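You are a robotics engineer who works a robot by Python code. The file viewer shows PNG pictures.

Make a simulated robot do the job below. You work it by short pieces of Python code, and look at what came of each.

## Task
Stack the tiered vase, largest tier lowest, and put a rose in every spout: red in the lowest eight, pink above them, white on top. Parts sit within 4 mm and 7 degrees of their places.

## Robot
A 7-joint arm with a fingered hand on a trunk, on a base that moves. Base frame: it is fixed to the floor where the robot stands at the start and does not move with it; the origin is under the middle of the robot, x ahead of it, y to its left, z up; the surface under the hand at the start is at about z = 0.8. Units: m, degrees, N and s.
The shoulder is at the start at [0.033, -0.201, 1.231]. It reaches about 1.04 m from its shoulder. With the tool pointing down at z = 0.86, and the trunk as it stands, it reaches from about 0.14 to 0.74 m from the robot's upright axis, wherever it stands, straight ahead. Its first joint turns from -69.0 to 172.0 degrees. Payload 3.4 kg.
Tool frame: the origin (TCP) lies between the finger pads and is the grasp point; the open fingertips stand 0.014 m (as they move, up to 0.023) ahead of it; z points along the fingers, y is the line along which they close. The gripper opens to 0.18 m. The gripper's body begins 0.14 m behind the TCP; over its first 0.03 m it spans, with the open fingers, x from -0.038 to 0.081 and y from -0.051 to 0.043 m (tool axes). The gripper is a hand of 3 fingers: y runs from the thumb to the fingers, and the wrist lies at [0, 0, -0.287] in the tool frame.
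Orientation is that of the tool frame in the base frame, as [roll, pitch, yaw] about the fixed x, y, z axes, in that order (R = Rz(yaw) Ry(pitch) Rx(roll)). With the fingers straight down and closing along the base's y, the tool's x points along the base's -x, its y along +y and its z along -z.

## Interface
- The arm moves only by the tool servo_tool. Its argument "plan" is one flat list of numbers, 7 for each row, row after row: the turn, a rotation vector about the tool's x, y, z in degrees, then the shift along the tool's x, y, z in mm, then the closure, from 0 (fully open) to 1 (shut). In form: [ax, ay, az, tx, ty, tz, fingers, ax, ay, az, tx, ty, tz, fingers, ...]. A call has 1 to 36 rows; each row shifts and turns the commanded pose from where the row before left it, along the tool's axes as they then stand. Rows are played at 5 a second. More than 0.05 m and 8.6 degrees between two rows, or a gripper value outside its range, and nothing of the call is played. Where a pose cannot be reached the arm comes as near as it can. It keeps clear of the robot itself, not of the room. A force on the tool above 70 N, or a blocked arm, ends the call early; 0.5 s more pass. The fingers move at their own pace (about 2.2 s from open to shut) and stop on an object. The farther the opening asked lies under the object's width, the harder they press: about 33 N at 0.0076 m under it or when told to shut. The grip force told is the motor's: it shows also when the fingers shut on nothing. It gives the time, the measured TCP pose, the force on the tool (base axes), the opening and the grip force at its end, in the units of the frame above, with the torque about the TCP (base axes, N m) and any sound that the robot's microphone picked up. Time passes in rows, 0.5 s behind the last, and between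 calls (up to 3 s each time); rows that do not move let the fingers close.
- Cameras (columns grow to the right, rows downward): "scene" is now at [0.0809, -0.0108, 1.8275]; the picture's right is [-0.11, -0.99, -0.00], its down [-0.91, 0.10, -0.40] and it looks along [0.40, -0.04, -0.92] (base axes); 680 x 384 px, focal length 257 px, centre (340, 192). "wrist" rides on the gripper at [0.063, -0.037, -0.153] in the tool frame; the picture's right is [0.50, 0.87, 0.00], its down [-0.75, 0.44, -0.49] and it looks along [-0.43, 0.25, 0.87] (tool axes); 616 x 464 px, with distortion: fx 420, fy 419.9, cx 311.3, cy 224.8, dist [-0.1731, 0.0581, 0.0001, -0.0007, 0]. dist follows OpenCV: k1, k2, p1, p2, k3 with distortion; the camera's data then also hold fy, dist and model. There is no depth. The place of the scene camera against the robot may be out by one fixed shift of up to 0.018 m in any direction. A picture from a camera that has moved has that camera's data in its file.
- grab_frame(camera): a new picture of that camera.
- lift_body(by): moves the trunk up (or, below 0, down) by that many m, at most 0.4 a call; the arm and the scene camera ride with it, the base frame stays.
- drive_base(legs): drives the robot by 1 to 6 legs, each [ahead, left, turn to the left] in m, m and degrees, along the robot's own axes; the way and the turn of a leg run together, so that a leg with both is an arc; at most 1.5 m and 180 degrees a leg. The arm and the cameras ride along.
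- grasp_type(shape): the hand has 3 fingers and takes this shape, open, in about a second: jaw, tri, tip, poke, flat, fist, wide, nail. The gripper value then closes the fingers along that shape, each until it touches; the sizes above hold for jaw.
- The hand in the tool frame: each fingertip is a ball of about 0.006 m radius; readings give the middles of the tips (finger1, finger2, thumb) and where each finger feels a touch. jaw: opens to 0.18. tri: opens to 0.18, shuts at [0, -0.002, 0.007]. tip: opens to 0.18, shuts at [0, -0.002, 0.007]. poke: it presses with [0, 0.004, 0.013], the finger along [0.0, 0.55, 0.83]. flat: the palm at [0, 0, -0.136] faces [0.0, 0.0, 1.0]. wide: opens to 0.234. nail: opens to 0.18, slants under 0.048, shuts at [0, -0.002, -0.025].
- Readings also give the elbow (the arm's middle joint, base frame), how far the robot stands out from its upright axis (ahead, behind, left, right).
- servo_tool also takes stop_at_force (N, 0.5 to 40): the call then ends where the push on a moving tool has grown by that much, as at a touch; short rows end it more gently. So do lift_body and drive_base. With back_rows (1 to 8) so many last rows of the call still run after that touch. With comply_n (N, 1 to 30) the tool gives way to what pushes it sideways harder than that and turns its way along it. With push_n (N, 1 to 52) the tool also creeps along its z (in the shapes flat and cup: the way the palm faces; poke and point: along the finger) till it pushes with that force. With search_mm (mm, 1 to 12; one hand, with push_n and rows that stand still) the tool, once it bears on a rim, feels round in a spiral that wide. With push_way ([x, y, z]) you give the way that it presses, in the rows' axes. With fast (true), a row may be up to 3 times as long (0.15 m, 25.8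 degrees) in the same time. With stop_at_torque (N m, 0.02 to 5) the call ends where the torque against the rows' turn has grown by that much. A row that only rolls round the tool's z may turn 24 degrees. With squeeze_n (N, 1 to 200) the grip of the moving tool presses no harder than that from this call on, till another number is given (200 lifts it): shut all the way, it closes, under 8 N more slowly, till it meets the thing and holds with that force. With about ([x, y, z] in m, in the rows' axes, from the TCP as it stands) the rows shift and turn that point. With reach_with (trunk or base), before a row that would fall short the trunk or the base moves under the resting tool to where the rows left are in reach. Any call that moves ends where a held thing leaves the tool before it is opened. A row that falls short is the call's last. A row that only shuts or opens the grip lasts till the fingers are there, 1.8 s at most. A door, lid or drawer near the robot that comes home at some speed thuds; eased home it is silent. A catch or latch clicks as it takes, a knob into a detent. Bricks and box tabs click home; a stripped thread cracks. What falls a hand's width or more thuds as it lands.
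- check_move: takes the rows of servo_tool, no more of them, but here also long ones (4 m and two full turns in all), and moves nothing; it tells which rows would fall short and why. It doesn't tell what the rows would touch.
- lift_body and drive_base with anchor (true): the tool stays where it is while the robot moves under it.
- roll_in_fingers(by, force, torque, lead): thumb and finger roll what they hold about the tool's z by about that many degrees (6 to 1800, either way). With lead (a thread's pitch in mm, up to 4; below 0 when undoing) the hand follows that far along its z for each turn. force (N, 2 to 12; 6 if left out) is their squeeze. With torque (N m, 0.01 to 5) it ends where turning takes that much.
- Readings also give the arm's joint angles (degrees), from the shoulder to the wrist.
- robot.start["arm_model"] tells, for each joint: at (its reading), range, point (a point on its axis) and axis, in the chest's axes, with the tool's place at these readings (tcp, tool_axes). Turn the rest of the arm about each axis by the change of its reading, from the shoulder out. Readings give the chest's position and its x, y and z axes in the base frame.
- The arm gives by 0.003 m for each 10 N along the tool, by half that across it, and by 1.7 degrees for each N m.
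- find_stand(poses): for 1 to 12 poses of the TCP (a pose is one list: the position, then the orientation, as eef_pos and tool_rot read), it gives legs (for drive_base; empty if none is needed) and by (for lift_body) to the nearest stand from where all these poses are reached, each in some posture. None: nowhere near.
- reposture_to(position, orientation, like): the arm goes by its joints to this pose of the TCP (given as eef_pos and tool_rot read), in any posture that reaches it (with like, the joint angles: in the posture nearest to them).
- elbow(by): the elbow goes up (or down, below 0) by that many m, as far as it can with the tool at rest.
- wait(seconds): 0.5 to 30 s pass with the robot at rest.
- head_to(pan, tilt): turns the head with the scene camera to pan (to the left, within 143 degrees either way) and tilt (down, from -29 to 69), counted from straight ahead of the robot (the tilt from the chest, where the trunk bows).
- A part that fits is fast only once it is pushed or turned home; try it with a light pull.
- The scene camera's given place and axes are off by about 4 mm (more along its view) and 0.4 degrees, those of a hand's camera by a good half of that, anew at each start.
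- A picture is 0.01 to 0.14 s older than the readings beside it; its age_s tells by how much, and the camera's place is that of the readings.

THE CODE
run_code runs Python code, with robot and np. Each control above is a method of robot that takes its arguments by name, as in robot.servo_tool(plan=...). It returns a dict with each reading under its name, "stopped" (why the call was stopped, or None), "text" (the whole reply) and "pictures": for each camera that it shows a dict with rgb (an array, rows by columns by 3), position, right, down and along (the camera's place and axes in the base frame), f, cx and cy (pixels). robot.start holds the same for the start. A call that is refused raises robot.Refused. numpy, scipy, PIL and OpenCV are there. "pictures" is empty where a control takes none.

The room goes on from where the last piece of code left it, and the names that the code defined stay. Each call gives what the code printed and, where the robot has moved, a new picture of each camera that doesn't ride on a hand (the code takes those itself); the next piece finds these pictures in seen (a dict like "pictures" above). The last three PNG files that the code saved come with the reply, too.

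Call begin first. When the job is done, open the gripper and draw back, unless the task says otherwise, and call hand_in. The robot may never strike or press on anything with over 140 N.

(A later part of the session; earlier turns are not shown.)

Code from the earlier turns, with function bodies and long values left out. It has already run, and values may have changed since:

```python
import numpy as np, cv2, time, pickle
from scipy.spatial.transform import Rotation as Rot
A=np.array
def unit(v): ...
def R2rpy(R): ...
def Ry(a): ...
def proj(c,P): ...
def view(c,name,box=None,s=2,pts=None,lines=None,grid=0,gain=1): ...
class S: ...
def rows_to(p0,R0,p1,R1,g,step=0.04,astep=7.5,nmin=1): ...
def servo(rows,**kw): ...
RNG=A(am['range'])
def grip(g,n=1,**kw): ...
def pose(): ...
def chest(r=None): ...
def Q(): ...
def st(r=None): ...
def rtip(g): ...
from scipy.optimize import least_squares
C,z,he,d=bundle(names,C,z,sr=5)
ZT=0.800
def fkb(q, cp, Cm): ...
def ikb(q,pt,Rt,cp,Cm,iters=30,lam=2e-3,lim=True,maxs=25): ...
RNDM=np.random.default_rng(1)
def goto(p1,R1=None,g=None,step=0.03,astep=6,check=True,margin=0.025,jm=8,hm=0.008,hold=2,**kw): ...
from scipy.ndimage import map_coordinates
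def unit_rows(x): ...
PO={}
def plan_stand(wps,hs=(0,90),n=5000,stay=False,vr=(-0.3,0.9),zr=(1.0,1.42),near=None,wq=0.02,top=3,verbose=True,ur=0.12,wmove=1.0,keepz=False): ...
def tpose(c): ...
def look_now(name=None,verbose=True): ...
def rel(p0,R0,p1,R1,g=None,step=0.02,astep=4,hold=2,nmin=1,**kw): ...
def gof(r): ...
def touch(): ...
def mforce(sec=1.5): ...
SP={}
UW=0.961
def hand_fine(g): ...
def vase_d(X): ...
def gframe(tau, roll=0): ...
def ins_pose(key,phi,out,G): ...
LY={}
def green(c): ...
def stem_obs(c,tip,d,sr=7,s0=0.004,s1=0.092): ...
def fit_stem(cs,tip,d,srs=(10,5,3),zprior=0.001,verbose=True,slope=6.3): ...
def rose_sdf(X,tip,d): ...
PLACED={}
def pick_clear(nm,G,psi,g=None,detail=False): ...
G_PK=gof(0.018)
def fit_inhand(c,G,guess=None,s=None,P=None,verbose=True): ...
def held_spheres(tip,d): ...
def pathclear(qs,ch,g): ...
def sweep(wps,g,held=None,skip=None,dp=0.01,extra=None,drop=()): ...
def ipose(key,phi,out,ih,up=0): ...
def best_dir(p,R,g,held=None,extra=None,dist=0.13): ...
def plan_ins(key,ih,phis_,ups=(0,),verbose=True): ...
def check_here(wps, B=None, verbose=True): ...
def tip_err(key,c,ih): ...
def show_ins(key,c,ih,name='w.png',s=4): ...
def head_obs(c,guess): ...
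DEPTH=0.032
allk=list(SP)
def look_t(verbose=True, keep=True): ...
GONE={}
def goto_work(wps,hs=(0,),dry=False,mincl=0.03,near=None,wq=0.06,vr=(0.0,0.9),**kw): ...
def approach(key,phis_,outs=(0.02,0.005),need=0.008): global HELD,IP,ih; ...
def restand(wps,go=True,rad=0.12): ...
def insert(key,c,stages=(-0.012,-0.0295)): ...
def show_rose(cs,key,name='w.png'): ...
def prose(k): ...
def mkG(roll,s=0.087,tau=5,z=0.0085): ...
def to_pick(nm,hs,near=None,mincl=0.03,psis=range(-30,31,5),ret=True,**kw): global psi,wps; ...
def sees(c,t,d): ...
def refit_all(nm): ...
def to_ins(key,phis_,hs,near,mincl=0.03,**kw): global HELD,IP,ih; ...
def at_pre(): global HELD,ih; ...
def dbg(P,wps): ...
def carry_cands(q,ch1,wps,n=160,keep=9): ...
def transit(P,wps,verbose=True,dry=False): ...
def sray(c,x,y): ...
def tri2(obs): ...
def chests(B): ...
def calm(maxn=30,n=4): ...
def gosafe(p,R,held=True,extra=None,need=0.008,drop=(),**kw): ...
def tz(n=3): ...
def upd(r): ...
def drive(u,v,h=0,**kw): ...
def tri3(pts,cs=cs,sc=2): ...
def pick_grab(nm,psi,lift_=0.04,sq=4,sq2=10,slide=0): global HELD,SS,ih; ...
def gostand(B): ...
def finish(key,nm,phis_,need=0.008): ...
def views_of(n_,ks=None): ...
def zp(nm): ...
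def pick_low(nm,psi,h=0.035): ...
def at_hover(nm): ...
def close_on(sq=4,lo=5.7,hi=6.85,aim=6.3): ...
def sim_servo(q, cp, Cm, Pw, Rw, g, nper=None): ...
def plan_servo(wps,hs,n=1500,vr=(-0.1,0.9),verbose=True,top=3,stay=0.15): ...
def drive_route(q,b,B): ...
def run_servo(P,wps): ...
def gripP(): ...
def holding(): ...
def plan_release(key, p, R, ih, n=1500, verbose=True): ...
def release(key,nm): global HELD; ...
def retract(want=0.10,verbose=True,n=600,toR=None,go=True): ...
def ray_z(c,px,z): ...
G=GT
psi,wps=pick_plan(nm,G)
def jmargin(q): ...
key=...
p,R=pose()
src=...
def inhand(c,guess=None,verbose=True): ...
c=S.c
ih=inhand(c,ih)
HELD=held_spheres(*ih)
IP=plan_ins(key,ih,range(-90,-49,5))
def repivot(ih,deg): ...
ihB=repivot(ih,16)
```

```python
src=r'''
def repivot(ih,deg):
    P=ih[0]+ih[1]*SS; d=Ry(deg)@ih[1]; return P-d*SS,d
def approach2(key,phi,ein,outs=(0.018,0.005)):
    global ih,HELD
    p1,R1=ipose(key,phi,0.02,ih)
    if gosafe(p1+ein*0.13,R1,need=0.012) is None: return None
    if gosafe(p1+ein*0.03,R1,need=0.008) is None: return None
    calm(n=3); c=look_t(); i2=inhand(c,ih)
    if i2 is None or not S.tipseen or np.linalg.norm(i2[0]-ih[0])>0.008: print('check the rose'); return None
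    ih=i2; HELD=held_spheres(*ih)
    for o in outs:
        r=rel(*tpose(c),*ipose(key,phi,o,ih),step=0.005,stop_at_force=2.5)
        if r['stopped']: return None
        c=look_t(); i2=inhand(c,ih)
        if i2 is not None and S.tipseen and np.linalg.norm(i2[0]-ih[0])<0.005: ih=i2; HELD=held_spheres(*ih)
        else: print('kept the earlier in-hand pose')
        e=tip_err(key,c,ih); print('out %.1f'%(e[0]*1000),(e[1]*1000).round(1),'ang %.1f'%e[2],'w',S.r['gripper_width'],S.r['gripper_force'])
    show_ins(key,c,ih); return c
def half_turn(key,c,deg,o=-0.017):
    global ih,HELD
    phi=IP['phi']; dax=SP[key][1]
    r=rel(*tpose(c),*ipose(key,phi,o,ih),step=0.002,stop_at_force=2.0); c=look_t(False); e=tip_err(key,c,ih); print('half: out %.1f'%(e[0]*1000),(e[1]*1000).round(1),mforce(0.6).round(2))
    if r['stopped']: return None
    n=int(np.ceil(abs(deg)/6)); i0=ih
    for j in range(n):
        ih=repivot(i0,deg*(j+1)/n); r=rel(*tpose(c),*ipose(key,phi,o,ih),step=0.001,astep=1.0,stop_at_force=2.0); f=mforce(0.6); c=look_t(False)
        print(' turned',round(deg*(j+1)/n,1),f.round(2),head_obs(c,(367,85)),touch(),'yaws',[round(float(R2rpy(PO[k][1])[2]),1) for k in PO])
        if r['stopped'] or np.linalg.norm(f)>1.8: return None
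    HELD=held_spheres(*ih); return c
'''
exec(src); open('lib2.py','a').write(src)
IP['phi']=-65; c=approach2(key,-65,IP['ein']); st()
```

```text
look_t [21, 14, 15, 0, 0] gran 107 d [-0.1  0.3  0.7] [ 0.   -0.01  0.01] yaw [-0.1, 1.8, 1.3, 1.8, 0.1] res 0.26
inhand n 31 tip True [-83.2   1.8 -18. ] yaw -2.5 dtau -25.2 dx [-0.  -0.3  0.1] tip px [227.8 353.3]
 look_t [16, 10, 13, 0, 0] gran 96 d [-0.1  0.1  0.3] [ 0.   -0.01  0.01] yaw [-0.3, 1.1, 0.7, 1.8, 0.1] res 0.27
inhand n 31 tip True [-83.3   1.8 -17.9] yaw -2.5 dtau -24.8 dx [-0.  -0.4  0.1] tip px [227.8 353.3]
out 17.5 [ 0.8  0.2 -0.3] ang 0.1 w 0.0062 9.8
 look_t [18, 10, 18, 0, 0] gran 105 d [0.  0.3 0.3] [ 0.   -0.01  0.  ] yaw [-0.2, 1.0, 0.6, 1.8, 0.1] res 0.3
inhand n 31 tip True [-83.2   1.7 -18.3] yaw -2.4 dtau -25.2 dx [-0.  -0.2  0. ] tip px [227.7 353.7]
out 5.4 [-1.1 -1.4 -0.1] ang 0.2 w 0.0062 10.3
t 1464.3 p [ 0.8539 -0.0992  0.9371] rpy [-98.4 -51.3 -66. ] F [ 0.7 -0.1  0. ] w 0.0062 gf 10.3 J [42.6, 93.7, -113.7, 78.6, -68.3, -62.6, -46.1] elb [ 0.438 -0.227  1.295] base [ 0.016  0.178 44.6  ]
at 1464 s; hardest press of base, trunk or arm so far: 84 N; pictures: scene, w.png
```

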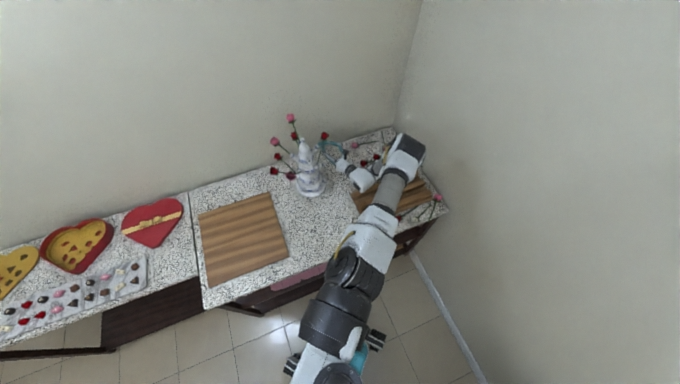

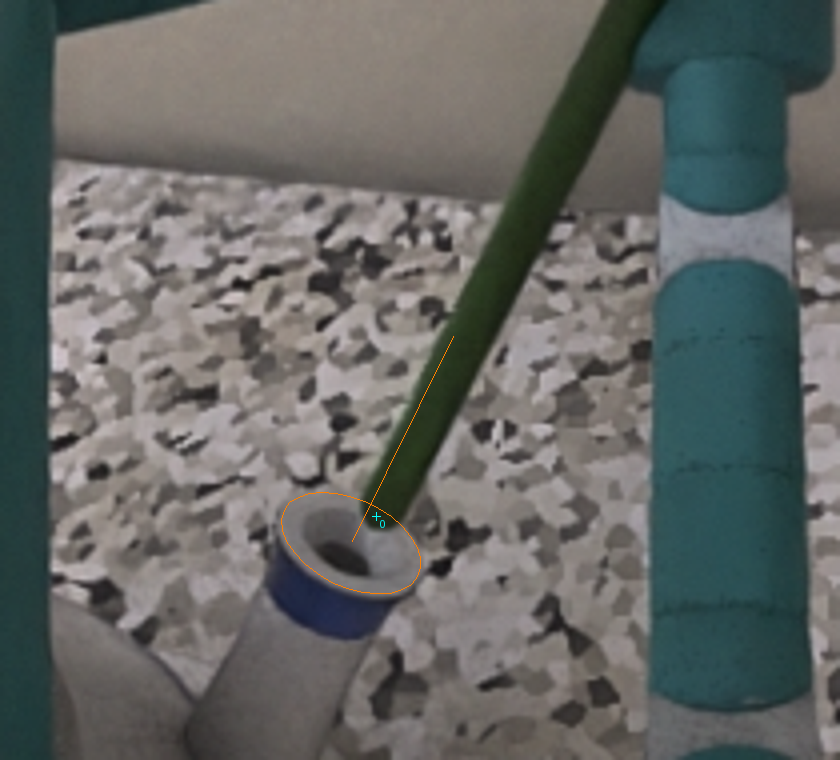

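```python
c=half_turn(key,c,17); view(S.c,'w0.png',s=1.5,gain=1.3)
if c is not None:
    ok=insert(key,c,stages=(-0.029,)); c=S.c; view(c,'w1.png',s=1.5,gain=1.3); print('seated',ok,touch())
st()
```

```text
half: out -16.2 [0.1 0.6 0.3] [-0.14 -0.45 -0.28]
 turned 5.7 [-0.   -0.2  -0.35] (array([369. ,  83.5]), 7044) {} yaws [-0.1, 0.4, 0.5, 1.8, 0.1]
 turned 11.3 [ 0.14 -0.13 -0.28] (array([371.2,  87.4]), 7848) {} yaws [-0.2, 0.9, 0.6, 1.8, 0.1]
 turned 17.0 [ 0.19 -0.09 -0.41] (array([371.2,  91.7]), 8467) {} yaws [-0.1, 0.8, 0.9, 1.8, 0.1]
out -28.6 [-0.8  0.5  0.8] F ax 0.85 lat 0.64 head (array([377.4,  72.7]), 9240) 0.0
seated True {}
t 1477.9 p [ 0.8411 -0.0823  0.9125] rpy [-117.7  -46.2  -41.3] F [1.1 0.3 1. ] w 0.0 gf 10.2 J [45.5, 99.5, -108.0, 78.5, -91.5, -42.5, -31.5] elb [ 0.42  -0.24   1.322] base [ 0.016  0.178 44.6  ]
at 1478 s; hardest press of base, trunk or arm so far: 84 N; pictures: scene, w0.png, w1.png
```

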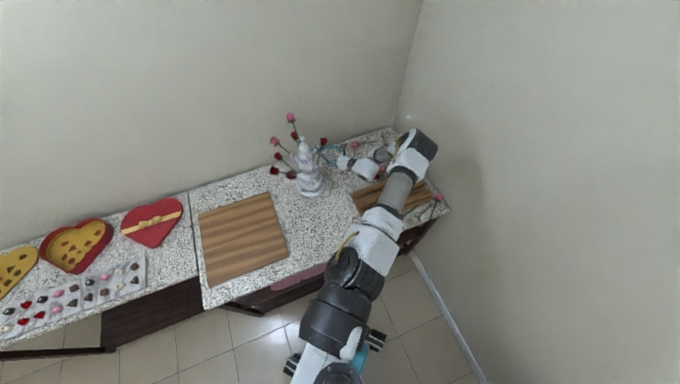

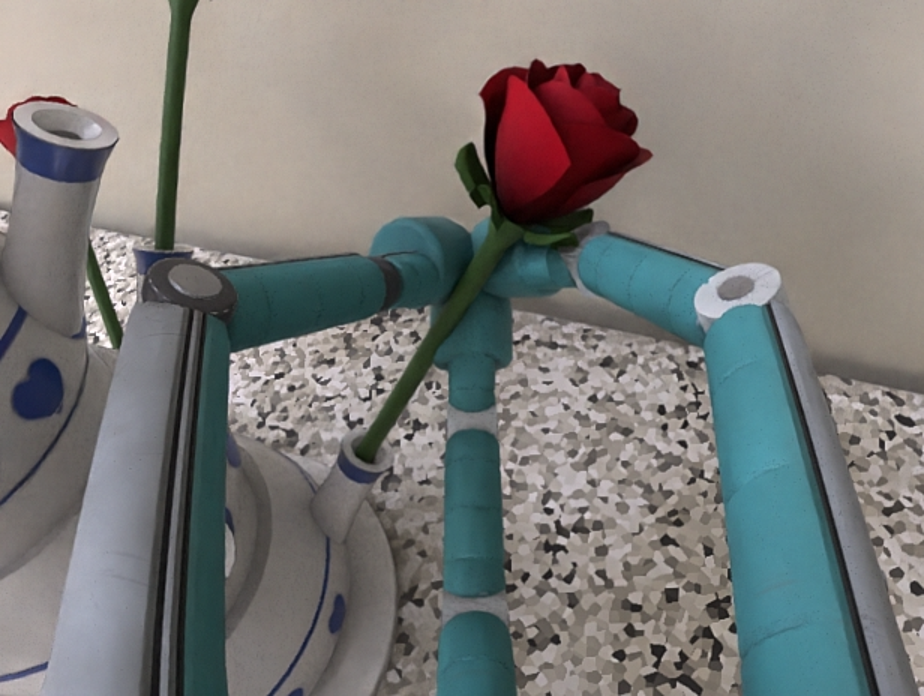

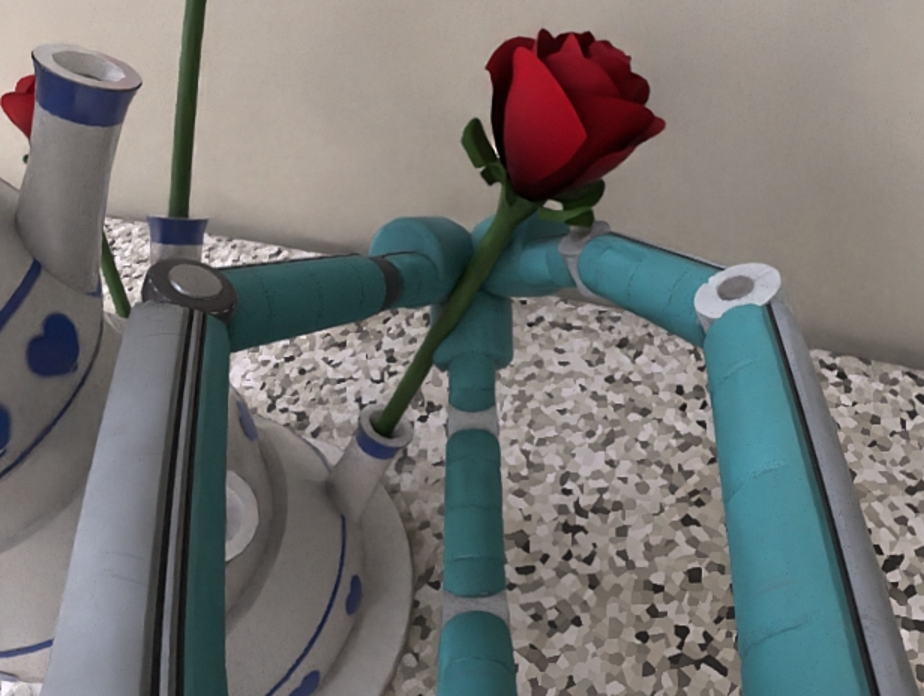

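```python
src=r'''
def flare_s(c,p0,d,s0,s1,thr=0.0072):
    # where, along the line from p0, the green stem widens into the calyx
    g=green(c); ss=np.arange(s0,s1,0.0005); P=p0+ss[:,None]*d; uv=proj(c,P); t=unit_rows(proj(c,P+d*1e-4)-uv); n=np.stack([-t[:,1],t[:,0]],1); W=[]
    for i in range(len(ss)):
        k=np.linalg.norm(proj(c,P[i]+unit(np.cross(d,P[i]-c['position']))*1e-3)[0]-uv[i]); o=np.arange(-7,7.01,0.1); xy=uv[i]+o[:,None]*k*n[i]
        if xy.min()<1 or xy[:,0].max()>614 or xy[:,1].max()>462: W.append(np.nan); continue
        v=map_coordinates(g,[xy[:,1],xy[:,0]],order=1); m=len(o)//2; ref=v[m-8:m+9].mean()
        if ref<0.06: W.append(np.nan); continue
        a=b=m
        while a>0 and v[a]>0.5*ref: a-=1
        while b<len(v)-1 and v[b]>0.5*ref: b+=1
        W.append((b-a)*1e-4)
    W=A(W)
    for i in range(6,len(W)-3):
        if (W[i:i+3]>thr).all() and np.isfinite(W[i-5:i]).all() and W[i-5]<thr: return ss[i]
    return None
def fit_placed(key,cs,verbose=True,s1=0.062,lat=1.0):
    mo,dd=SP[key]; a=unit(np.cross([0,0,1.],dd)) if key[0]<5 else A([1.,0,0]); b=np.cross(a,dd); x=A([0,0,0,3.0 if key[0]<5 else 0]); x0=x.copy()
    def un(x): return mo+(a*x[0]+b*x[1])*1e-3,unit(dd+np.tan(np.radians(x[2]))*a+np.tan(np.radians(x[3]))*b)
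    for sr in (12,5,3):
        obs=[stem_obs(c,*un(x),sr,s0=0.008,s1=s1) for c in cs]
        if sum(len(o) for o in obs)<8: return None
        def f(x):
            T,D=un(x); return np.r_[np.concatenate([((proj(c,T+o[:,:1]*D)-o[:,1:3])*o[:,3:5]).sum(1)/0.5 for c,o in zip(cs,obs) if len(o)]),x[0]/0.7,(x[1]-0.8*(key[0]<5))/0.7,x[2]/lat,(x[3]-x0[3])/3]
        x=least_squares(f,x,loss='cauchy',f_scale=max(1.5,sr/1.5)).x
    T,D=un(x); fl=[flare_s(c,T,D,0.055,0.1) for c,o in zip(cs,obs) if len(o)>5]
    if verbose: print(key,'n',[len(o) for o in obs],'off',x[:2].round(1),'side %.1f sag %.1f'%(x[2],x[3]),'flare',[None if v is None else round(v*1000,1) for v in fl])
    return T,D,fl
'''
exec(src); open('lib2.py','a').write(src)
print('cal',flare_s(C['l'],*GONE['R1'],0.085,0.12),flare_s(C['h'],*GONE['R1'],0.085,0.12),[flare_s(C[k],*GONE['P2'],0.085,0.12) for k in ('s2','s3')])
for k in [(2,90),(1,45),(3,45)]: fit_placed(k,[C['after%d_%d'%k]])
fit_placed((3,45),[S.c1])
grip(gof(0.012),2); grip(gof(0.018),2); p,R=pose(); rel(p,R,p-R[:,2]*0.008,R,step=0.003,stop_at_force=2); HELD=None
c=look_t(); fp=fit_placed(key,[c]); view(c,'w.png',s=2,gain=1.3,lines=[A([fp[0],fp[0]+fp[1]*0.08])])
```

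```text
cal 0.10600000000000002 0.10650000000000003 [np.float64(0.10750000000000003), np.float64(0.10750000000000003)]
(2, 90) n [12] off [-0.   1.2] side 0.0 sag 2.3 flare [np.float64(78.0)]
(1, 45) n [27] off [-0.   0.9] side 0.0 sag 2.8 flare [np.float64(76.5)]
(3, 45) n [27] off [-0.   0.9] side 0.0 sag 2.5 flare [np.float64(73.5)]
 look_t [31, 47, 25, 0, 0] gran 111 d [0.2 0.3 0.1] [-0.02 -0.04 -0.  ] yaw [0.0, 1.2, 0.9, 1.8, 0.1] res 0.27
(1, 315) n [27] off [0.4 0.2] side 0.2 sag 1.1 flare [np.float64(72.0)]
at 1481 s; hardest press of base, trunk or arm so far: 84 N; pictures: scene, w.png
```

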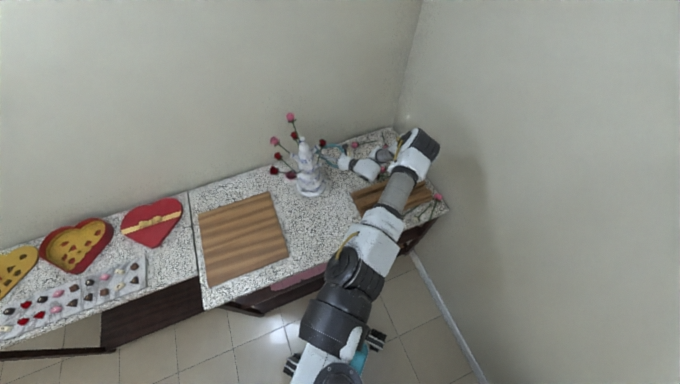

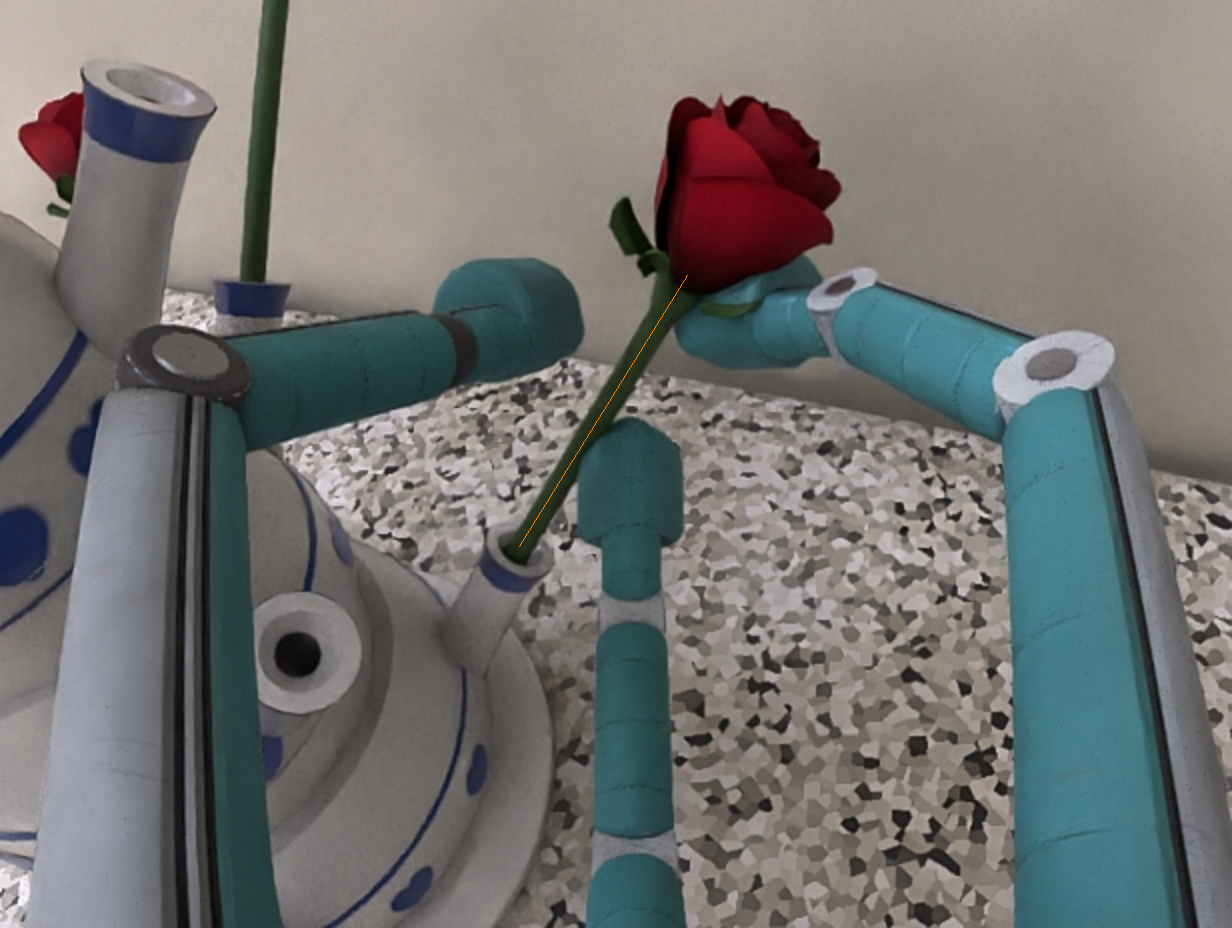

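```python
src=r'''
def release(key,nm,opened=False):
    global HELD
    c=look_t(False); p,R=tpose(c); mo,d=SP[key]
    (r1,s1,r2,s2,s3),cl=plan_release(key,p,R,ih,n=500)
    if cl<0.004: print('release tight'); return None
    HELD=None; r0=rtip(S.g) if opened else 0.0125; r1=max(r1,r0); r2=max(r2,r1)
    rows=[[0,0,0,0,0,0,gof(r0)]]*2+[[0,0,0,*(s1*500),gof((r0+r1)/2)],[0,0,0,*(s1*500),gof(r1)],[0,0,0,0,0,0,gof(r1)]]+[[0,0,0,*((s2-s1)*1000/3),gof(r1+(r2-r1)*(i+1)/3)] for i in range(3)]+[[0,0,0,*((s3-s2)*1000/6),gof(r2)]]*6+[[0,0,0,0,0,0,gof(r2)]]*2
    r=servo(rows,stop_at_force=2.5); PLACED[key]=nm
    if r['stopped']: return None
    S.c1=look_t(False); fit_placed(key,[S.c1])
    p,R=pose(); e=best_dir(p,R,S.g); print('leave',e)
    if e[1]<0.006: return None
    r=goto(p+e[0]*0.12,R,step=0.012,hm=-0.02,margin=0.012,jm=4)
    calm(n=3); c=look_t(); C['after%d_%d'%key]=c; fit_placed(key,[S.c1,c]); return c
'''
exec(src); open('lib2.py','a').write(src)
p,R=tpose(c); ih=(R.T@(fp[0]-fp[1]*0.032-p),R.T@fp[1]); print(ih)
c=release(key,'R1',opened=True); st(); show_rose(S.c1,key,'w1.png'); show_rose(S.c,key,'w2.png')
```

```text
(array([-0.0891,  0.0028,  0.0158]), array([ 0.9982, -0.0238, -0.0541]))
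release r 13 [-4.3  0.7 -5.7] r 17 [ -3.8   1.2 -12.1] [ -1.6   1.2 -34. ] stem 4.6 early 7.3 head 7.8 (now 3.9) scene 21.7 vase
(1, 315) n [27] off [0.2 0.5] side 0.1 sag 1.3 flare [np.float64(76.5)]
leave (array([-0.6667, -0.6667,  0.3333]), 0.02540924057364464, 'vase', 0.0862197909780896)
 look_t [33, 53, 68, 6, 0] gran 227 d [-0.   0.1  0.2] [-0.   -0.02  0.  ] yaw [0.0, 1.3, 0.6, 1.8, 0.1] res 0.2
(1, 315) n [27, 10] off [0.8 0.8] side 1.8 sag 2.6 flare [np.float64(76.0), np.float64(75.5)]
t 1488.6 p [ 0.7239 -0.1801  0.9649] rpy [-117.5  -46.2  -41.5] F [-0.3  0.3 -0.3] w 0.0236 gf 0.1 J [40.4, 114.4, -116.1, 89.4, -96.5, -56.1, -28.1] elb [ 0.361 -0.276  1.397] base [ 0.016  0.178 44.6  ]
at 1489 s; hardest press of base, trunk or arm so far: 84 N; pictures: scene, w1.png, w2.png
```

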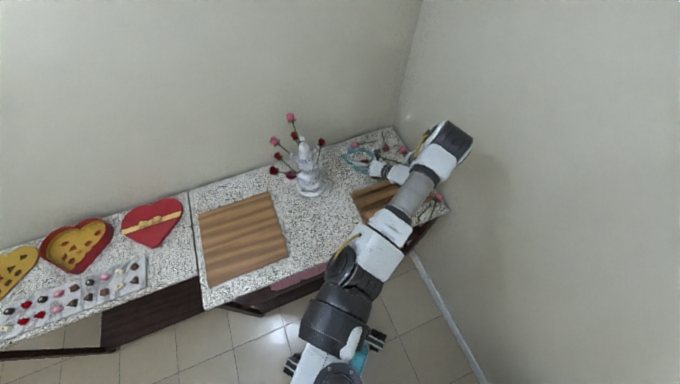

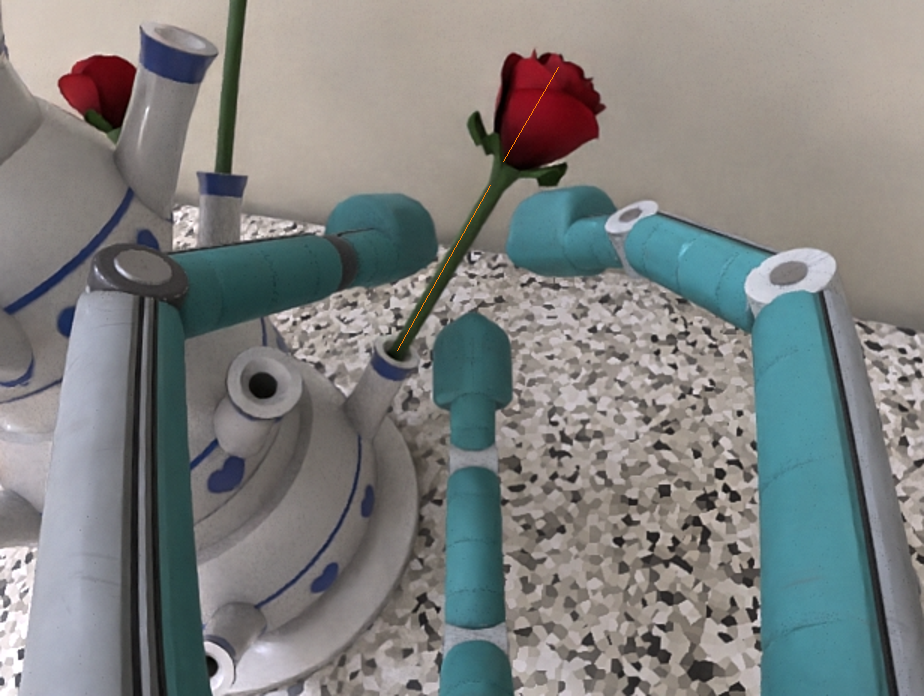

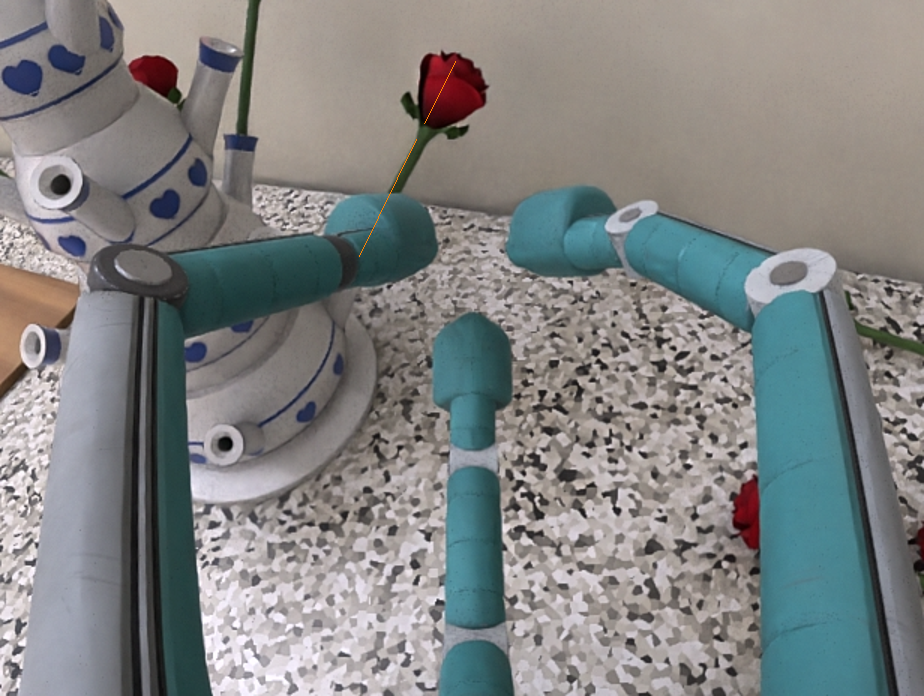

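```python
s_=open('lib2.py').read(); s_='def pick_grab'+s_.split('def pick_grab')[-1].split('\ndef ')[0]
src=s_.replace("lo=5.0,hi=6.3,aim=5.8","lo=5.5,hi=6.6,aim=6.1").replace("print(' firm: z %.1f contacts %.1f'%tz(2),","print(' firm: z %.1f contacts %.1f'%tz(2),touch(),")+'\n'
exec(src); open('lib2.py','a').write(src)
GT=mkG(0,0.085,tau=14,z=0.0076); G=GT; nm='P5'; c=to_pick(nm,(45,60),vr=(-0.1,0.5),near=A([10,105,-98,55,0,55,140.]),wq=0.02,psis=(-10,-5))
```

```text
P5 psi -5 clear 35.0 back table 11.4 hover sweep (0.03816469524239269, 'back')
retract [-0.11 -0.04  0.05] [-0.  0.  0.] sweep 0.086 end 0.112 drive 0.096 [  38.  127. -124.  101. -102.  -66.  -29.]
B [ 0.017  0.054 45.     1.305] q [ 65.  85. -77.  61.  85. -77.  26.] [ 56.  73. -81.  40.  94. -64.  16.] jm 38 cl 0.035
transit via [ 0.02  0.18 44.6 ] [-0.07 -0.04  0.13 -0.  ] [ 71. 102. -69.  82.  85. -91.  29.] clearance 0.088  drive 0.085
posture differs [ -64.9  142.9  -69.2  112.6   14.2 -100.    62.3] [  53.  117. -106.  101.  -46.  -79.  -10.]
from here: jm 24 cl 0.035 jump 8 [ 54.  73. -78.  40.  92. -65.  16.]
t 1515.3 p [ 0.8753 -0.3115  0.9399] rpy [175.    7.3  86. ] F [-0.6 -1.2  0.5] w 0.0237 gf 0.0 J [61.2, 85.5, -71.4, 62.6, 83.9, -77.7, 26.6] elb [ 0.48  -0.301  1.284] base [ 0.012  0.057 44.5  ] 
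loc n 94 d [-0.6 -0.   0. ] [-0.05 -0.06  0.05] res px 0.11
stem n [18] tips [False] tip [ 877.1 -415.1  802.5] az 87.2 slope 6.8 res 0.09 dia 4.8
P5 shift 0.1 mm, 0.0 deg
loc n 48 d [-1.3  0.4  0.1] [-0.13  0.02  0.02] res px 0.14
stem n [44] tips [True] tip [ 877.1 -415.5  802.5] az 87.3 slope 6.8 res 0.11 dia 4.9
P5 shift 0.4 mm, 0.1 deg
{'table': 11.4, 'head': 1.5}
at 1520 s; hardest press of base, trunk or arm so far: 84 N; pictures: scene, w.png
```

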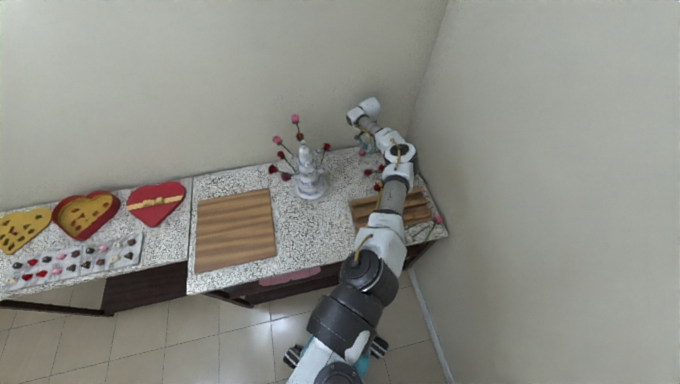

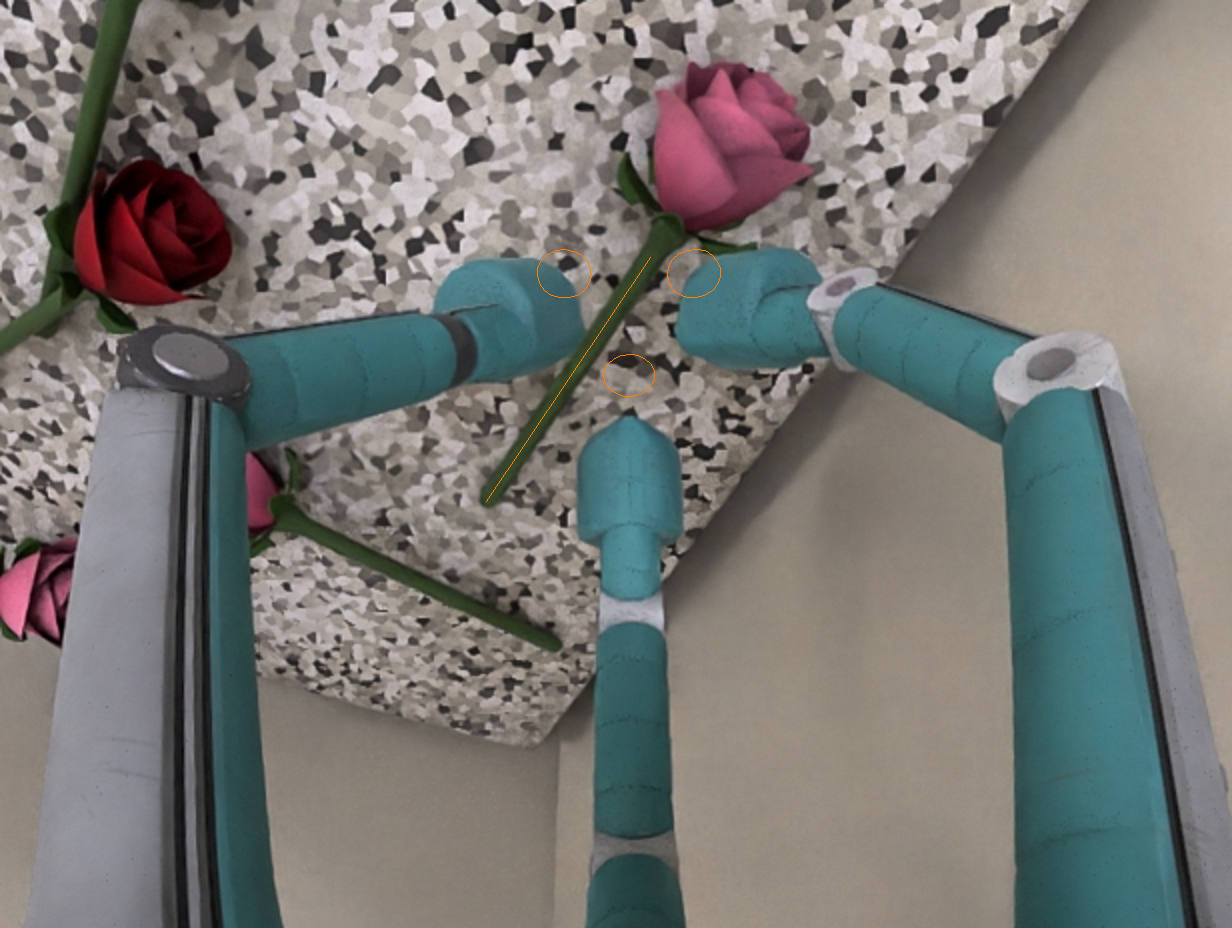

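```python
src=r'''
def jlim(q): return np.minimum(q-RNG[:,0],RNG[:,1]-q).min(-1)
def plan_follow(q0,q1,ch,N=60,K=44,want=0.09,g=None):
    g=S.g if g is None else g; rg=RNDM
    f=rg.uniform(0.3,0.7,(N,1)); qm=q0+(q1-q0)*f+rg.normal(0,1,(N,7))*A([1,1,1,1,.8,.8,.8])*np.linspace(0,28,N)[:,None]; qm[1:]=np.clip(qm[1:],RNG[:,0]+18,RNG[:,1]-18)
    t=np.linspace(0,1,K+1)[:,None,None]; bump=np.where(t<f,np.sin(np.pi/2*t/f),np.sin(np.pi/2*(1-t)/(1-f)))**2; Qs=q0+(q1-q0)*t+bump*(qm-(q0+(q1-q0)*f))
    ps,Rs,_,_=fkb(Qs.reshape(-1,7),*ch); ps=ps.reshape(K+1,N,3); Rs=Rs.reshape(K+1,N,3,3); cp=np.tile(ch[0],(N,1)); Cm=np.tile(ch[1],(N,1,1))
    q=np.tile(q0,(N,1)); tr=[q]; ok=np.ones(N,bool)
    for k in range(1,K+1):
        q,e=ikb(q,ps[k],Rs[k],cp,Cm,iters=3,lim=False); ok&=e<1e-3; tr.append(q)
    tr=A(tr); jump=np.abs(np.diff(tr,axis=0)).max((0,2)); jm=jlim(tr).min(0); cl=pathclear(tr[::2].reshape(-1,7),ch,g).reshape(-1,N); want=min(want,cl[0].min()); cl=cl.min(0)
    dev=np.abs(tr[-1]-q1).max(1); top=ps[...,2].max(0)
    sc=np.minimum(cl,want)*1000+1.5*np.minimum(jm,min(22,jlim(q0)))-0.45*dev-3*np.maximum(jump-9,0)-1000*~ok-0.01*np.abs(np.diff(tr,axis=0)).sum((0,2))-100*np.maximum(top-1.5,0)
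    i=sc.argmax(); return dict(ps=ps[:,i],Rs=Rs[:,i],tr=tr[:,i],cl=cl[i],jm=jm[i],dev=dev[i],jump=jump[i],ok=ok[i],sc=sc[i])
def follow(F,step=0.022,astep=4.5):
    p,R=pose(); ps=F['ps']+(p-F['ps'][0]); Rs=F['Rs']; g=S.g
    dl=np.maximum(np.linalg.norm(np.diff(ps,axis=0),axis=1)/step,np.degrees(Rot.from_matrix(Rs[1:]@Rs[:-1].transpose(0,2,1)).magnitude())/astep); dl=np.maximum(dl,np.abs(np.diff(F['tr'],axis=0)).max(1)/6)
    L=np.r_[0,np.cumsum(dl+1e-6)]; from scipy.spatial.transform import Slerp; sl=Slerp(L,Rot.from_matrix(Rs)); nch=int(np.ceil(L[-1]/28)); 
    for a,b in zip(np.linspace(0,L[-1],nch+1)[:-1],np.linspace(0,L[-1],nch+1)[1:]):
        n=int(np.ceil(b-a))+4; w=np.minimum(np.minimum(np.arange(1,n+1),np.arange(n,0,-1))/4,1); s=a+(b-a)*np.cumsum(w)/w.sum(); s=np.minimum(s,L[-1]); p0,R0=pose(); rows=[]
        for x in s:
            p1=A([np.interp(x,L,ps[:,k]) for k in range(3)]); R1=sl(x).as_matrix(); rows+=rows_to(p0,R0,p1,R1,g,0.045,8); p0,R0=p1,R1
        r=servo(rows+[[0,0,0,0,0,0,g]])
        if r['stopped']: return False
        qe=A([np.interp(b,L,F['tr'][:,k]) for k in range(7)]); e=np.linalg.norm(pose()[0]-p0)
        if np.abs(Q()-qe).max()>14 or e>0.012: print(' follow differs',Q(),qe.round(0),round(e,3)); return None
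    return True
def jmove(q1,need=0.035,want=0.09,**kw):
    q1=A(q1,float)
    for attempt in range(4):
        F=plan_follow(Q(),q1,chest(),want=want,N=90)
        print(' follow: cl %.3f jm %.0f dev %.0f jump %.0f'%(F['cl'],F['jm'],F['dev'],F['jump']),F['tr'][-1].round(0))
        if not F['ok'] or F['cl']<need or F['jm']<min(8,jlim(Q())-1) or F['jump']>16: print('NOT MOVED (jmove)'); return False
        r=follow(F)
        if r is not None: return r
        calm(n=3)
    return False
'''
exec(src); open('lib2.py','a').write(src)
ok=pick_grab(nm,psi); print(ok); st(); view(S.pk,'w.png',s=1.5,gain=1.3)
if ok:
    key=(3,315); IP=plan_ins(key,ih,range(-115,-49,10))
    for hs in ((0,),(30,),(45,),(60,)): plan_stand(IP['wps'],hs=hs,keepz=True,near=Q(),top=2,wq=0.03,vr=(-0.15,0.9))
```

```text
at stem [-0.8  0.3 -0.3] [0.4  0.07 0.38] [ 882.4 -330.   820. ]
 pinch z 6.1 contacts 3.0 w 0.0059 gf 4.2 {'touch': [[0.0059, -0.0001, 0.0053], [-0.007, 0.0003, 0.0082], [0.0001, -0.0056, 0.0061]]}
 firm: z 5.9 contacts 1.5 {} w 0.0056 gf 0.1
s 0.0852
stem not seen in hand 0
inhand n 29 tip True [-79.8  18.8 -24.1] yaw -13.6 dtau -28.9 dx [-0.2 -0.7  0. ] tip px [263.1 372.2]
(array([350.3,  47.3]), 4772) w 0.0002 {}
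True
t 1530.7 p [ 0.8823 -0.3313  0.8591] rpy [175.1   6.7  86.3] F [-0.  -0.2  0.1] w 0.0002 gf 10.6 J [56.8, 79.4, -76.5, 50.5, 89.5, -68.1, 19.9] elb [ 0.499 -0.278  1.252] base [ 0.012  0.057 44.5  ] 
[(-115, 0, -8, 'R7'), (-105, 0, 4, 'vase'), (-95, 0, 4, 'vase'), (-85, 0, 4, 'vase'), (-75, 0, 4, 'vase'), (-65, 0, 4, 'vase'), (-55, 0, 4, 'vase')]
phi -105 up 0 clear 3.9 vase in (array([-0.5774, -0.5774,  0.5774]), 0.023466608047485352, 'vase', 0.0738379268410017) out (array([ 0.    , -0.8944,  0.4472]), 0.009355130328272766, 'own', 0.07377463354715497)
B [0.087 0.125 0.    1.303] q0 [  75.   64. -102.   71. -131.  -61.    6.] q1 [  69.   53. -101.   48. -132.  -72.   12.] jm 32 cl 0.014 jump 5 sc -26.7
B [0.087 0.129 0.    1.303] q0 [  80.   63. -109.   70. -127.  -63.    5.] q1 [  71.   52. -108.   47. -127.  -75.   12.] jm 37 cl 0.014 jump 5 sc -26.9
B [-0.022  0.039 30.     1.303] q0 [  51.   87.  -85.   73. -116.  -63.   -3.] q1 [  47.   76.  -85.   52. -118.  -72.    5.] jm 43 cl 0.014 jump 6 sc -23.7
B [ 0.     0.1   30.     1.303] q0 [  44.   91.  -82.   71. -116.  -70.    1.] q1 [  40.   79.  -82.   48. -118.  -79.    9.] jm 36 cl 0.014 jump 5 sc -23.8
B [-0.059 -0.02  45.     1.303] q0 [ 39.  97. -88.  75. -99. -73.  -9.] q1 [ 33.  86. -88.  54. -99. -80.  -1.] jm 35 cl 0.014 jump 6 sc -23.7
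B [-0.053 -0.033 45.     1.303] q0 [  47.   97.  -95.   77. -100.  -71.  -11.] q1 [ 41.  86. -96.  57. -98. -80.  -3.] jm 35 cl 0.014 jump 6 sc -23.8
B [-0.034 -0.149 60.     1.303] q0 [ 23. 106. -91.  91. -78. -87. -25.] q1 [ 17.  96. -91.  74. -76. -92. -17.] jm 23 cl 0.014 jump 5 sc -35.1
B [-0.043 -0.133 60.     1.303] q0 [ 23. 106. -92.  88. -78. -88. -22.] q1 [ 17.  96. -92.  71. -76. -92. -14.] jm 23 cl 0.014 jump 5 sc -35.6
at 1531 s; hardest press of base, trunk or arm so far: 84 N; pictures: scene, w.png
```

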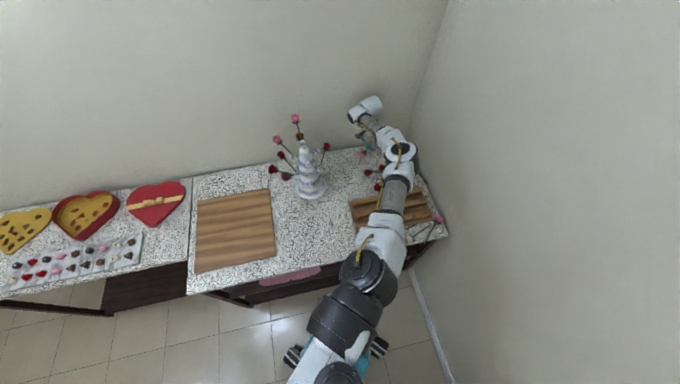

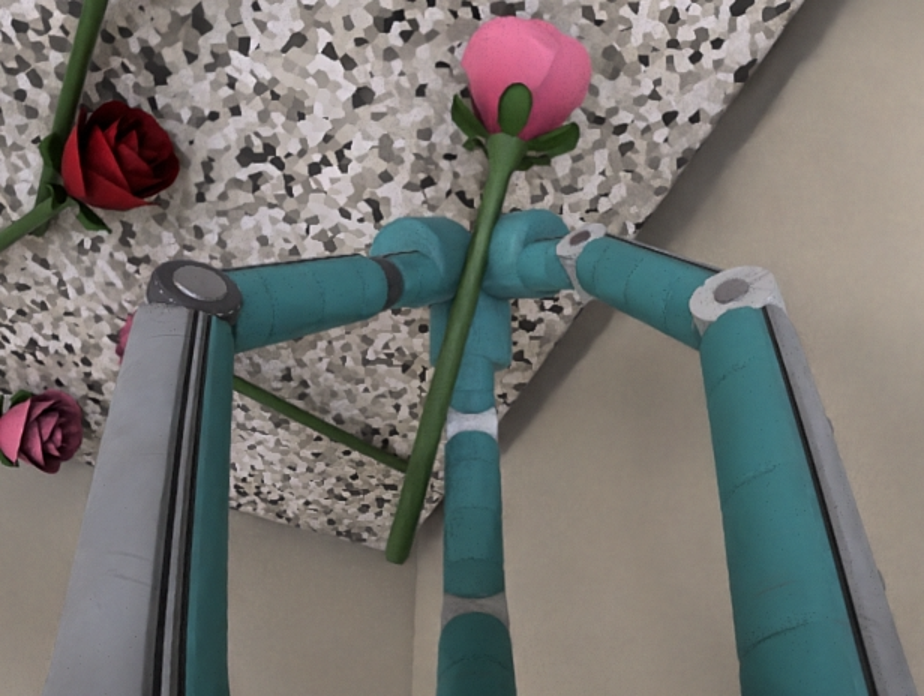

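```python
p,R=pose(); rel(p,R,p-A([0,0,0.04]),R,step=0.003,stop_at_force=2); grip(gof(0.012),2); grip(G_PK,3); HELD=None; LY[nm]=GONE.pop(nm)
p,R=pose(); rel(p,R,p-R[:,2]*0.06,R,step=0.006); calm(n=3)
c=look_now('l'); t0_,d0_=LY[nm]; view(c,'w.png',s=2,gain=1.3,lines=[A([t0_,t0_+d0_*0.129])]); fs=fit_stem([c],t0_,d0_,srs=(25,8,4,3),**zp(nm))
```

```text
STOP stopped in row 9: the held thing left the tool; the commanded pose is now the measured one
loc n 73 d [-0.5  0.5  0. ] [-0.21 -0.06  0.06] res px 0.11
stem n [29] tips [False] tip [ 881.7 -415.7  802.5] az 92.3 slope 6.8 res 0.14 dia 4.8
at 1540 s; hardest press of base, trunk or arm so far: 84 N; pictures: scene, w.png
```

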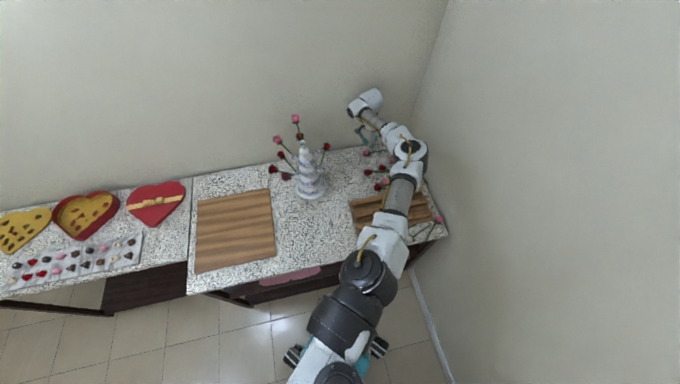

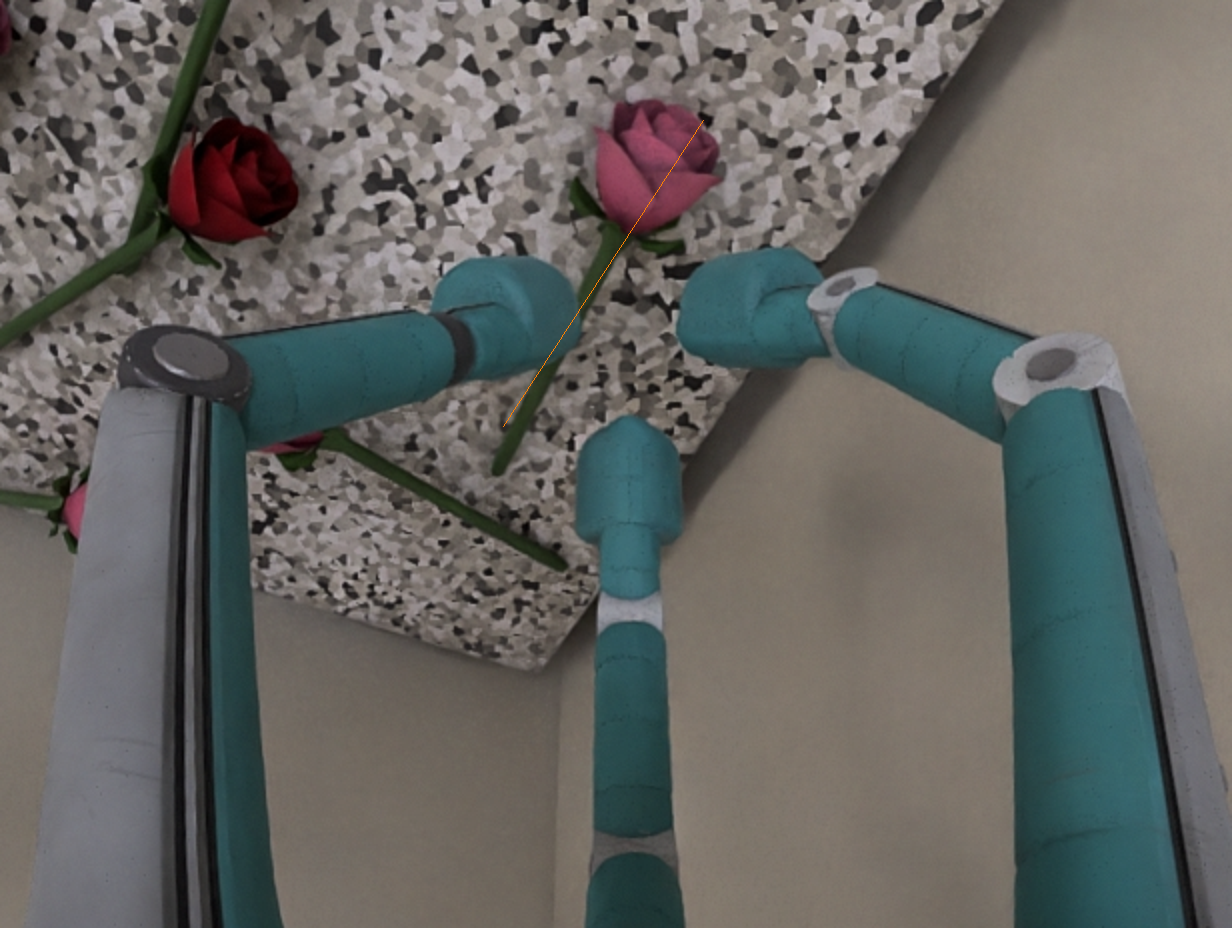

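```python
t=ray_z(c,(498/2,471/2),0.8026); LY[nm]=fit_stem([c],t,fs[1],srs=(8,4,3),zprior=0.0002,slope=6.7,tipz=0.8026)
src=r'''
SH=0.130; R_OPEN=0.029
def mkH(roll,tau=7,z=0.007,s=SH):
    return dict(F=gframe(tau,roll),s=s,P=A([0,0,z]),g=gof(0.0215),roll=roll,head=True)
def ins_clear(key,phi,G,placed,detail=False,depth=None):
    X=[];rr=[]; depth=depth or DEPTH
    hc,hr=hand_fine(G['g'])
    for o in np.linspace(-depth,0.006,5):
        p,R=ins_pose(key,phi,o,G); X.append(hc@R.T+p); rr.append(hr)
    p,R=ins_pose(key,phi,-depth,G); hc,hr=hand_fine(gof(0.03) if G.get('head') else G['g']-0.05)
    for b in (0,0.015,0.03): X.append(hc@R.T+p-b*R[:,2]); rr.append(hr)
    X=np.vstack(X); rr=np.concatenate(rr)
    d={'vase':(vase_d(X)-rr).min(),'wall':(UW-X[:,0]-rr).min(),'table':(X[:,2]-rr-ZT-0.01).min()}
    for k in placed:
        if k!=key: d[k]=(rose_sdf(X,*prose(k))-rr).min()
    return d if detail else min(d.values())
'''
exec(src); open('lib2.py','a').write(src)
REMK=[(3,315),(2,270),(1,225),(4,270),(3,225),(4,90),(5,0),(2,180),(1,135),(4,180)]
pl=list(PLACED); PH2=np.arange(-180,180,10)
for k in REMK:
    for roll in (15,285):
        Gx=mkH(roll); v=A([ins_clear(k,ph,Gx,pl) for ph in PH2]); v2=A([ins_clear(k,ph,Gx,allk) for ph in PH2]); sg=lambda v:[(int(g_[0]),int(g_[-1]),int(1000*v[np.isin(PH2,g_)].max())) for g_ in (np.split(PH2[v>0.012],np.nonzero(np.diff(PH2[v>0.012])>10)[0]+1) if (v>0.012).any() else [])]
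        print(k,roll,sg(v),'| if last',sg(v2))
    pl.append(k)
for n_ in LY:
    out=[]
    for roll in (15,285):
        best=max((min(v for k,v in (lambda d:{**d,'table':d['table']-0.003})(pick_clear(n_,mkH(roll),ps_,g=gof(R_OPEN),detail=True)).items() if k!='head')-abs(ps_)*1e-4,ps_) for ps_ in (-20,-10,0,10,20))
        dd=pick_clear(n_,mkH(roll),best[1],g=gof(R_OPEN),detail=True); dd.pop('head'); dd.pop('table'); k=min(dd,key=dd.get); out.append((roll,best[1],k,round(dd[k]*1000)))
    print(n_,out)
```

```text
stem not seen
(3, 315) 15 [(-140, -20, 48)] | if last [(-140, -120, 28)]
(3, 315) 285 [(-130, -40, 42)] | if last [(-110, -100, 20)]
(2, 270) 15 [(-130, -70, 56)] | if last [(-130, -110, 30)]
(2, 270) 285 [(-130, -50, 47)] | if last [(-110, -100, 21)]
(1, 225) 15 [(-110, -70, 51), (90, 110, 28)] | if last [(-110, -110, 16), (90, 110, 28)]
(1, 225) 285 [(-110, -60, 36), (110, 110, 21)] | if last [(-110, -100, 28), (110, 110, 21)]
(4, 270) 15 [(-180, 20, 67), (160, 170, 30)] | if last [(-180, -90, 40), (-50, -50, 19), (160, 170, 30)]
(4, 270) 285 [(-180, 20, 66), (160, 170, 29)] | if last [(-180, -150, 40), (-110, -40, 39), (160, 170, 29)]
(3, 225) 15 [(-180, -20, 48), (100, 110, 20), (150, 170, 28)] | if last [(-180, -120, 28), (100, 110, 20), (150, 170, 28)]
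(3, 225) 285 [(-180, -40, 48), (120, 170, 30)] | if last [(-180, -150, 24), (-110, -100, 20), (120, 170, 30)]
(4, 90) 15 [(-180, -160, 39), (-20, 110, 49), (160, 170, 29)] | if last [(-180, -160, 39), (40, 110, 39), (160, 170, 29)]
(4, 90) 285 [(-180, -160, 40), (-20, 50, 55), (100, 170, 39)] | if last [(-180, -160, 40), (50, 50, 19), (100, 170, 39)]
(5, 0) 15 [(-110, 110, 58)] | if last [(-110, 110, 58)]
(5, 0) 285 [(-110, 110, 58)] | if last [(-110, 110, 58)]
(2, 180) 15 [(-130, -110, 30), (100, 110, 19)] | if last [(-130, -110, 30), (100, 110, 19)]
(2, 180) 285 [(-130, -100, 45), (110, 130, 30)] | if last [(-110, -100, 21), (110, 130, 30)]
(1, 135) 15 [(-110, -110, 17), (90, 110, 28)] | if last [(-110, -110, 17), (90, 110, 28)]
(1, 135) 285 [(-110, -100, 28), (110, 110, 22)] | if last [(-110, -100, 28), (110, 110, 22)]
(4, 180) 15 [(-180, -90, 40), (-50, -50, 19), (40, 110, 39), (160, 170, 29)] | if last [(-180, -90, 40), (-50, -50, 19), (40, 110, 39), (160, 170, 29)]
(4, 180) 285 [(-180, -150, 40), (-110, -40, 39), (50, 50, 19), (100, 170, 39)] | if last [(-180, -150, 40), (-110, -40, 39), (50, 50, 19), (100, 170, 39)]
Traceback (most recent call last):
  File "code214", line 30, in <module>
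    best=max((min(v for k,v in (lambda d:{**d,'table':d['table']-0.003})(pick_clear(n_,mkH(roll),ps_,g=gof(R_OPEN),detail=True)).items() if k!='head')-abs(ps_)*1e-4,ps_) for ps_ in (-20,-10,0,10,20))
  File "code214", line 30, in <genexpr>
    best=max((min(v for k,v in (lambda d:{**d,'table':d['table']-0.003})(pick_clear(n_,mkH(roll),ps_,g=gof(R_OPEN),detail=True)).items() if k!='head')-abs(ps_)*1e-4,ps_) for ps_ in (-20,-10,0,10,20))
                                                                         ~~~~~~~~~~^^^^^^^^^^^^^^^^^^^^^^^^^^^^^^^^^^^^^^^^^^^^
  File "code77", line 25, in pick_clear
    d={k:float((v-rr).min()) for k,v in scene_d(X,skip=nm).items()}; d['table']+=0.006
                                        ~~~~~~~^^^^^^^^^^^
TypeError: cannot unpack non-iterable NoneType object
at 1540 s; hardest press of base, trunk or arm so far: 84 N; pictures: none, as the robot has not moved
```

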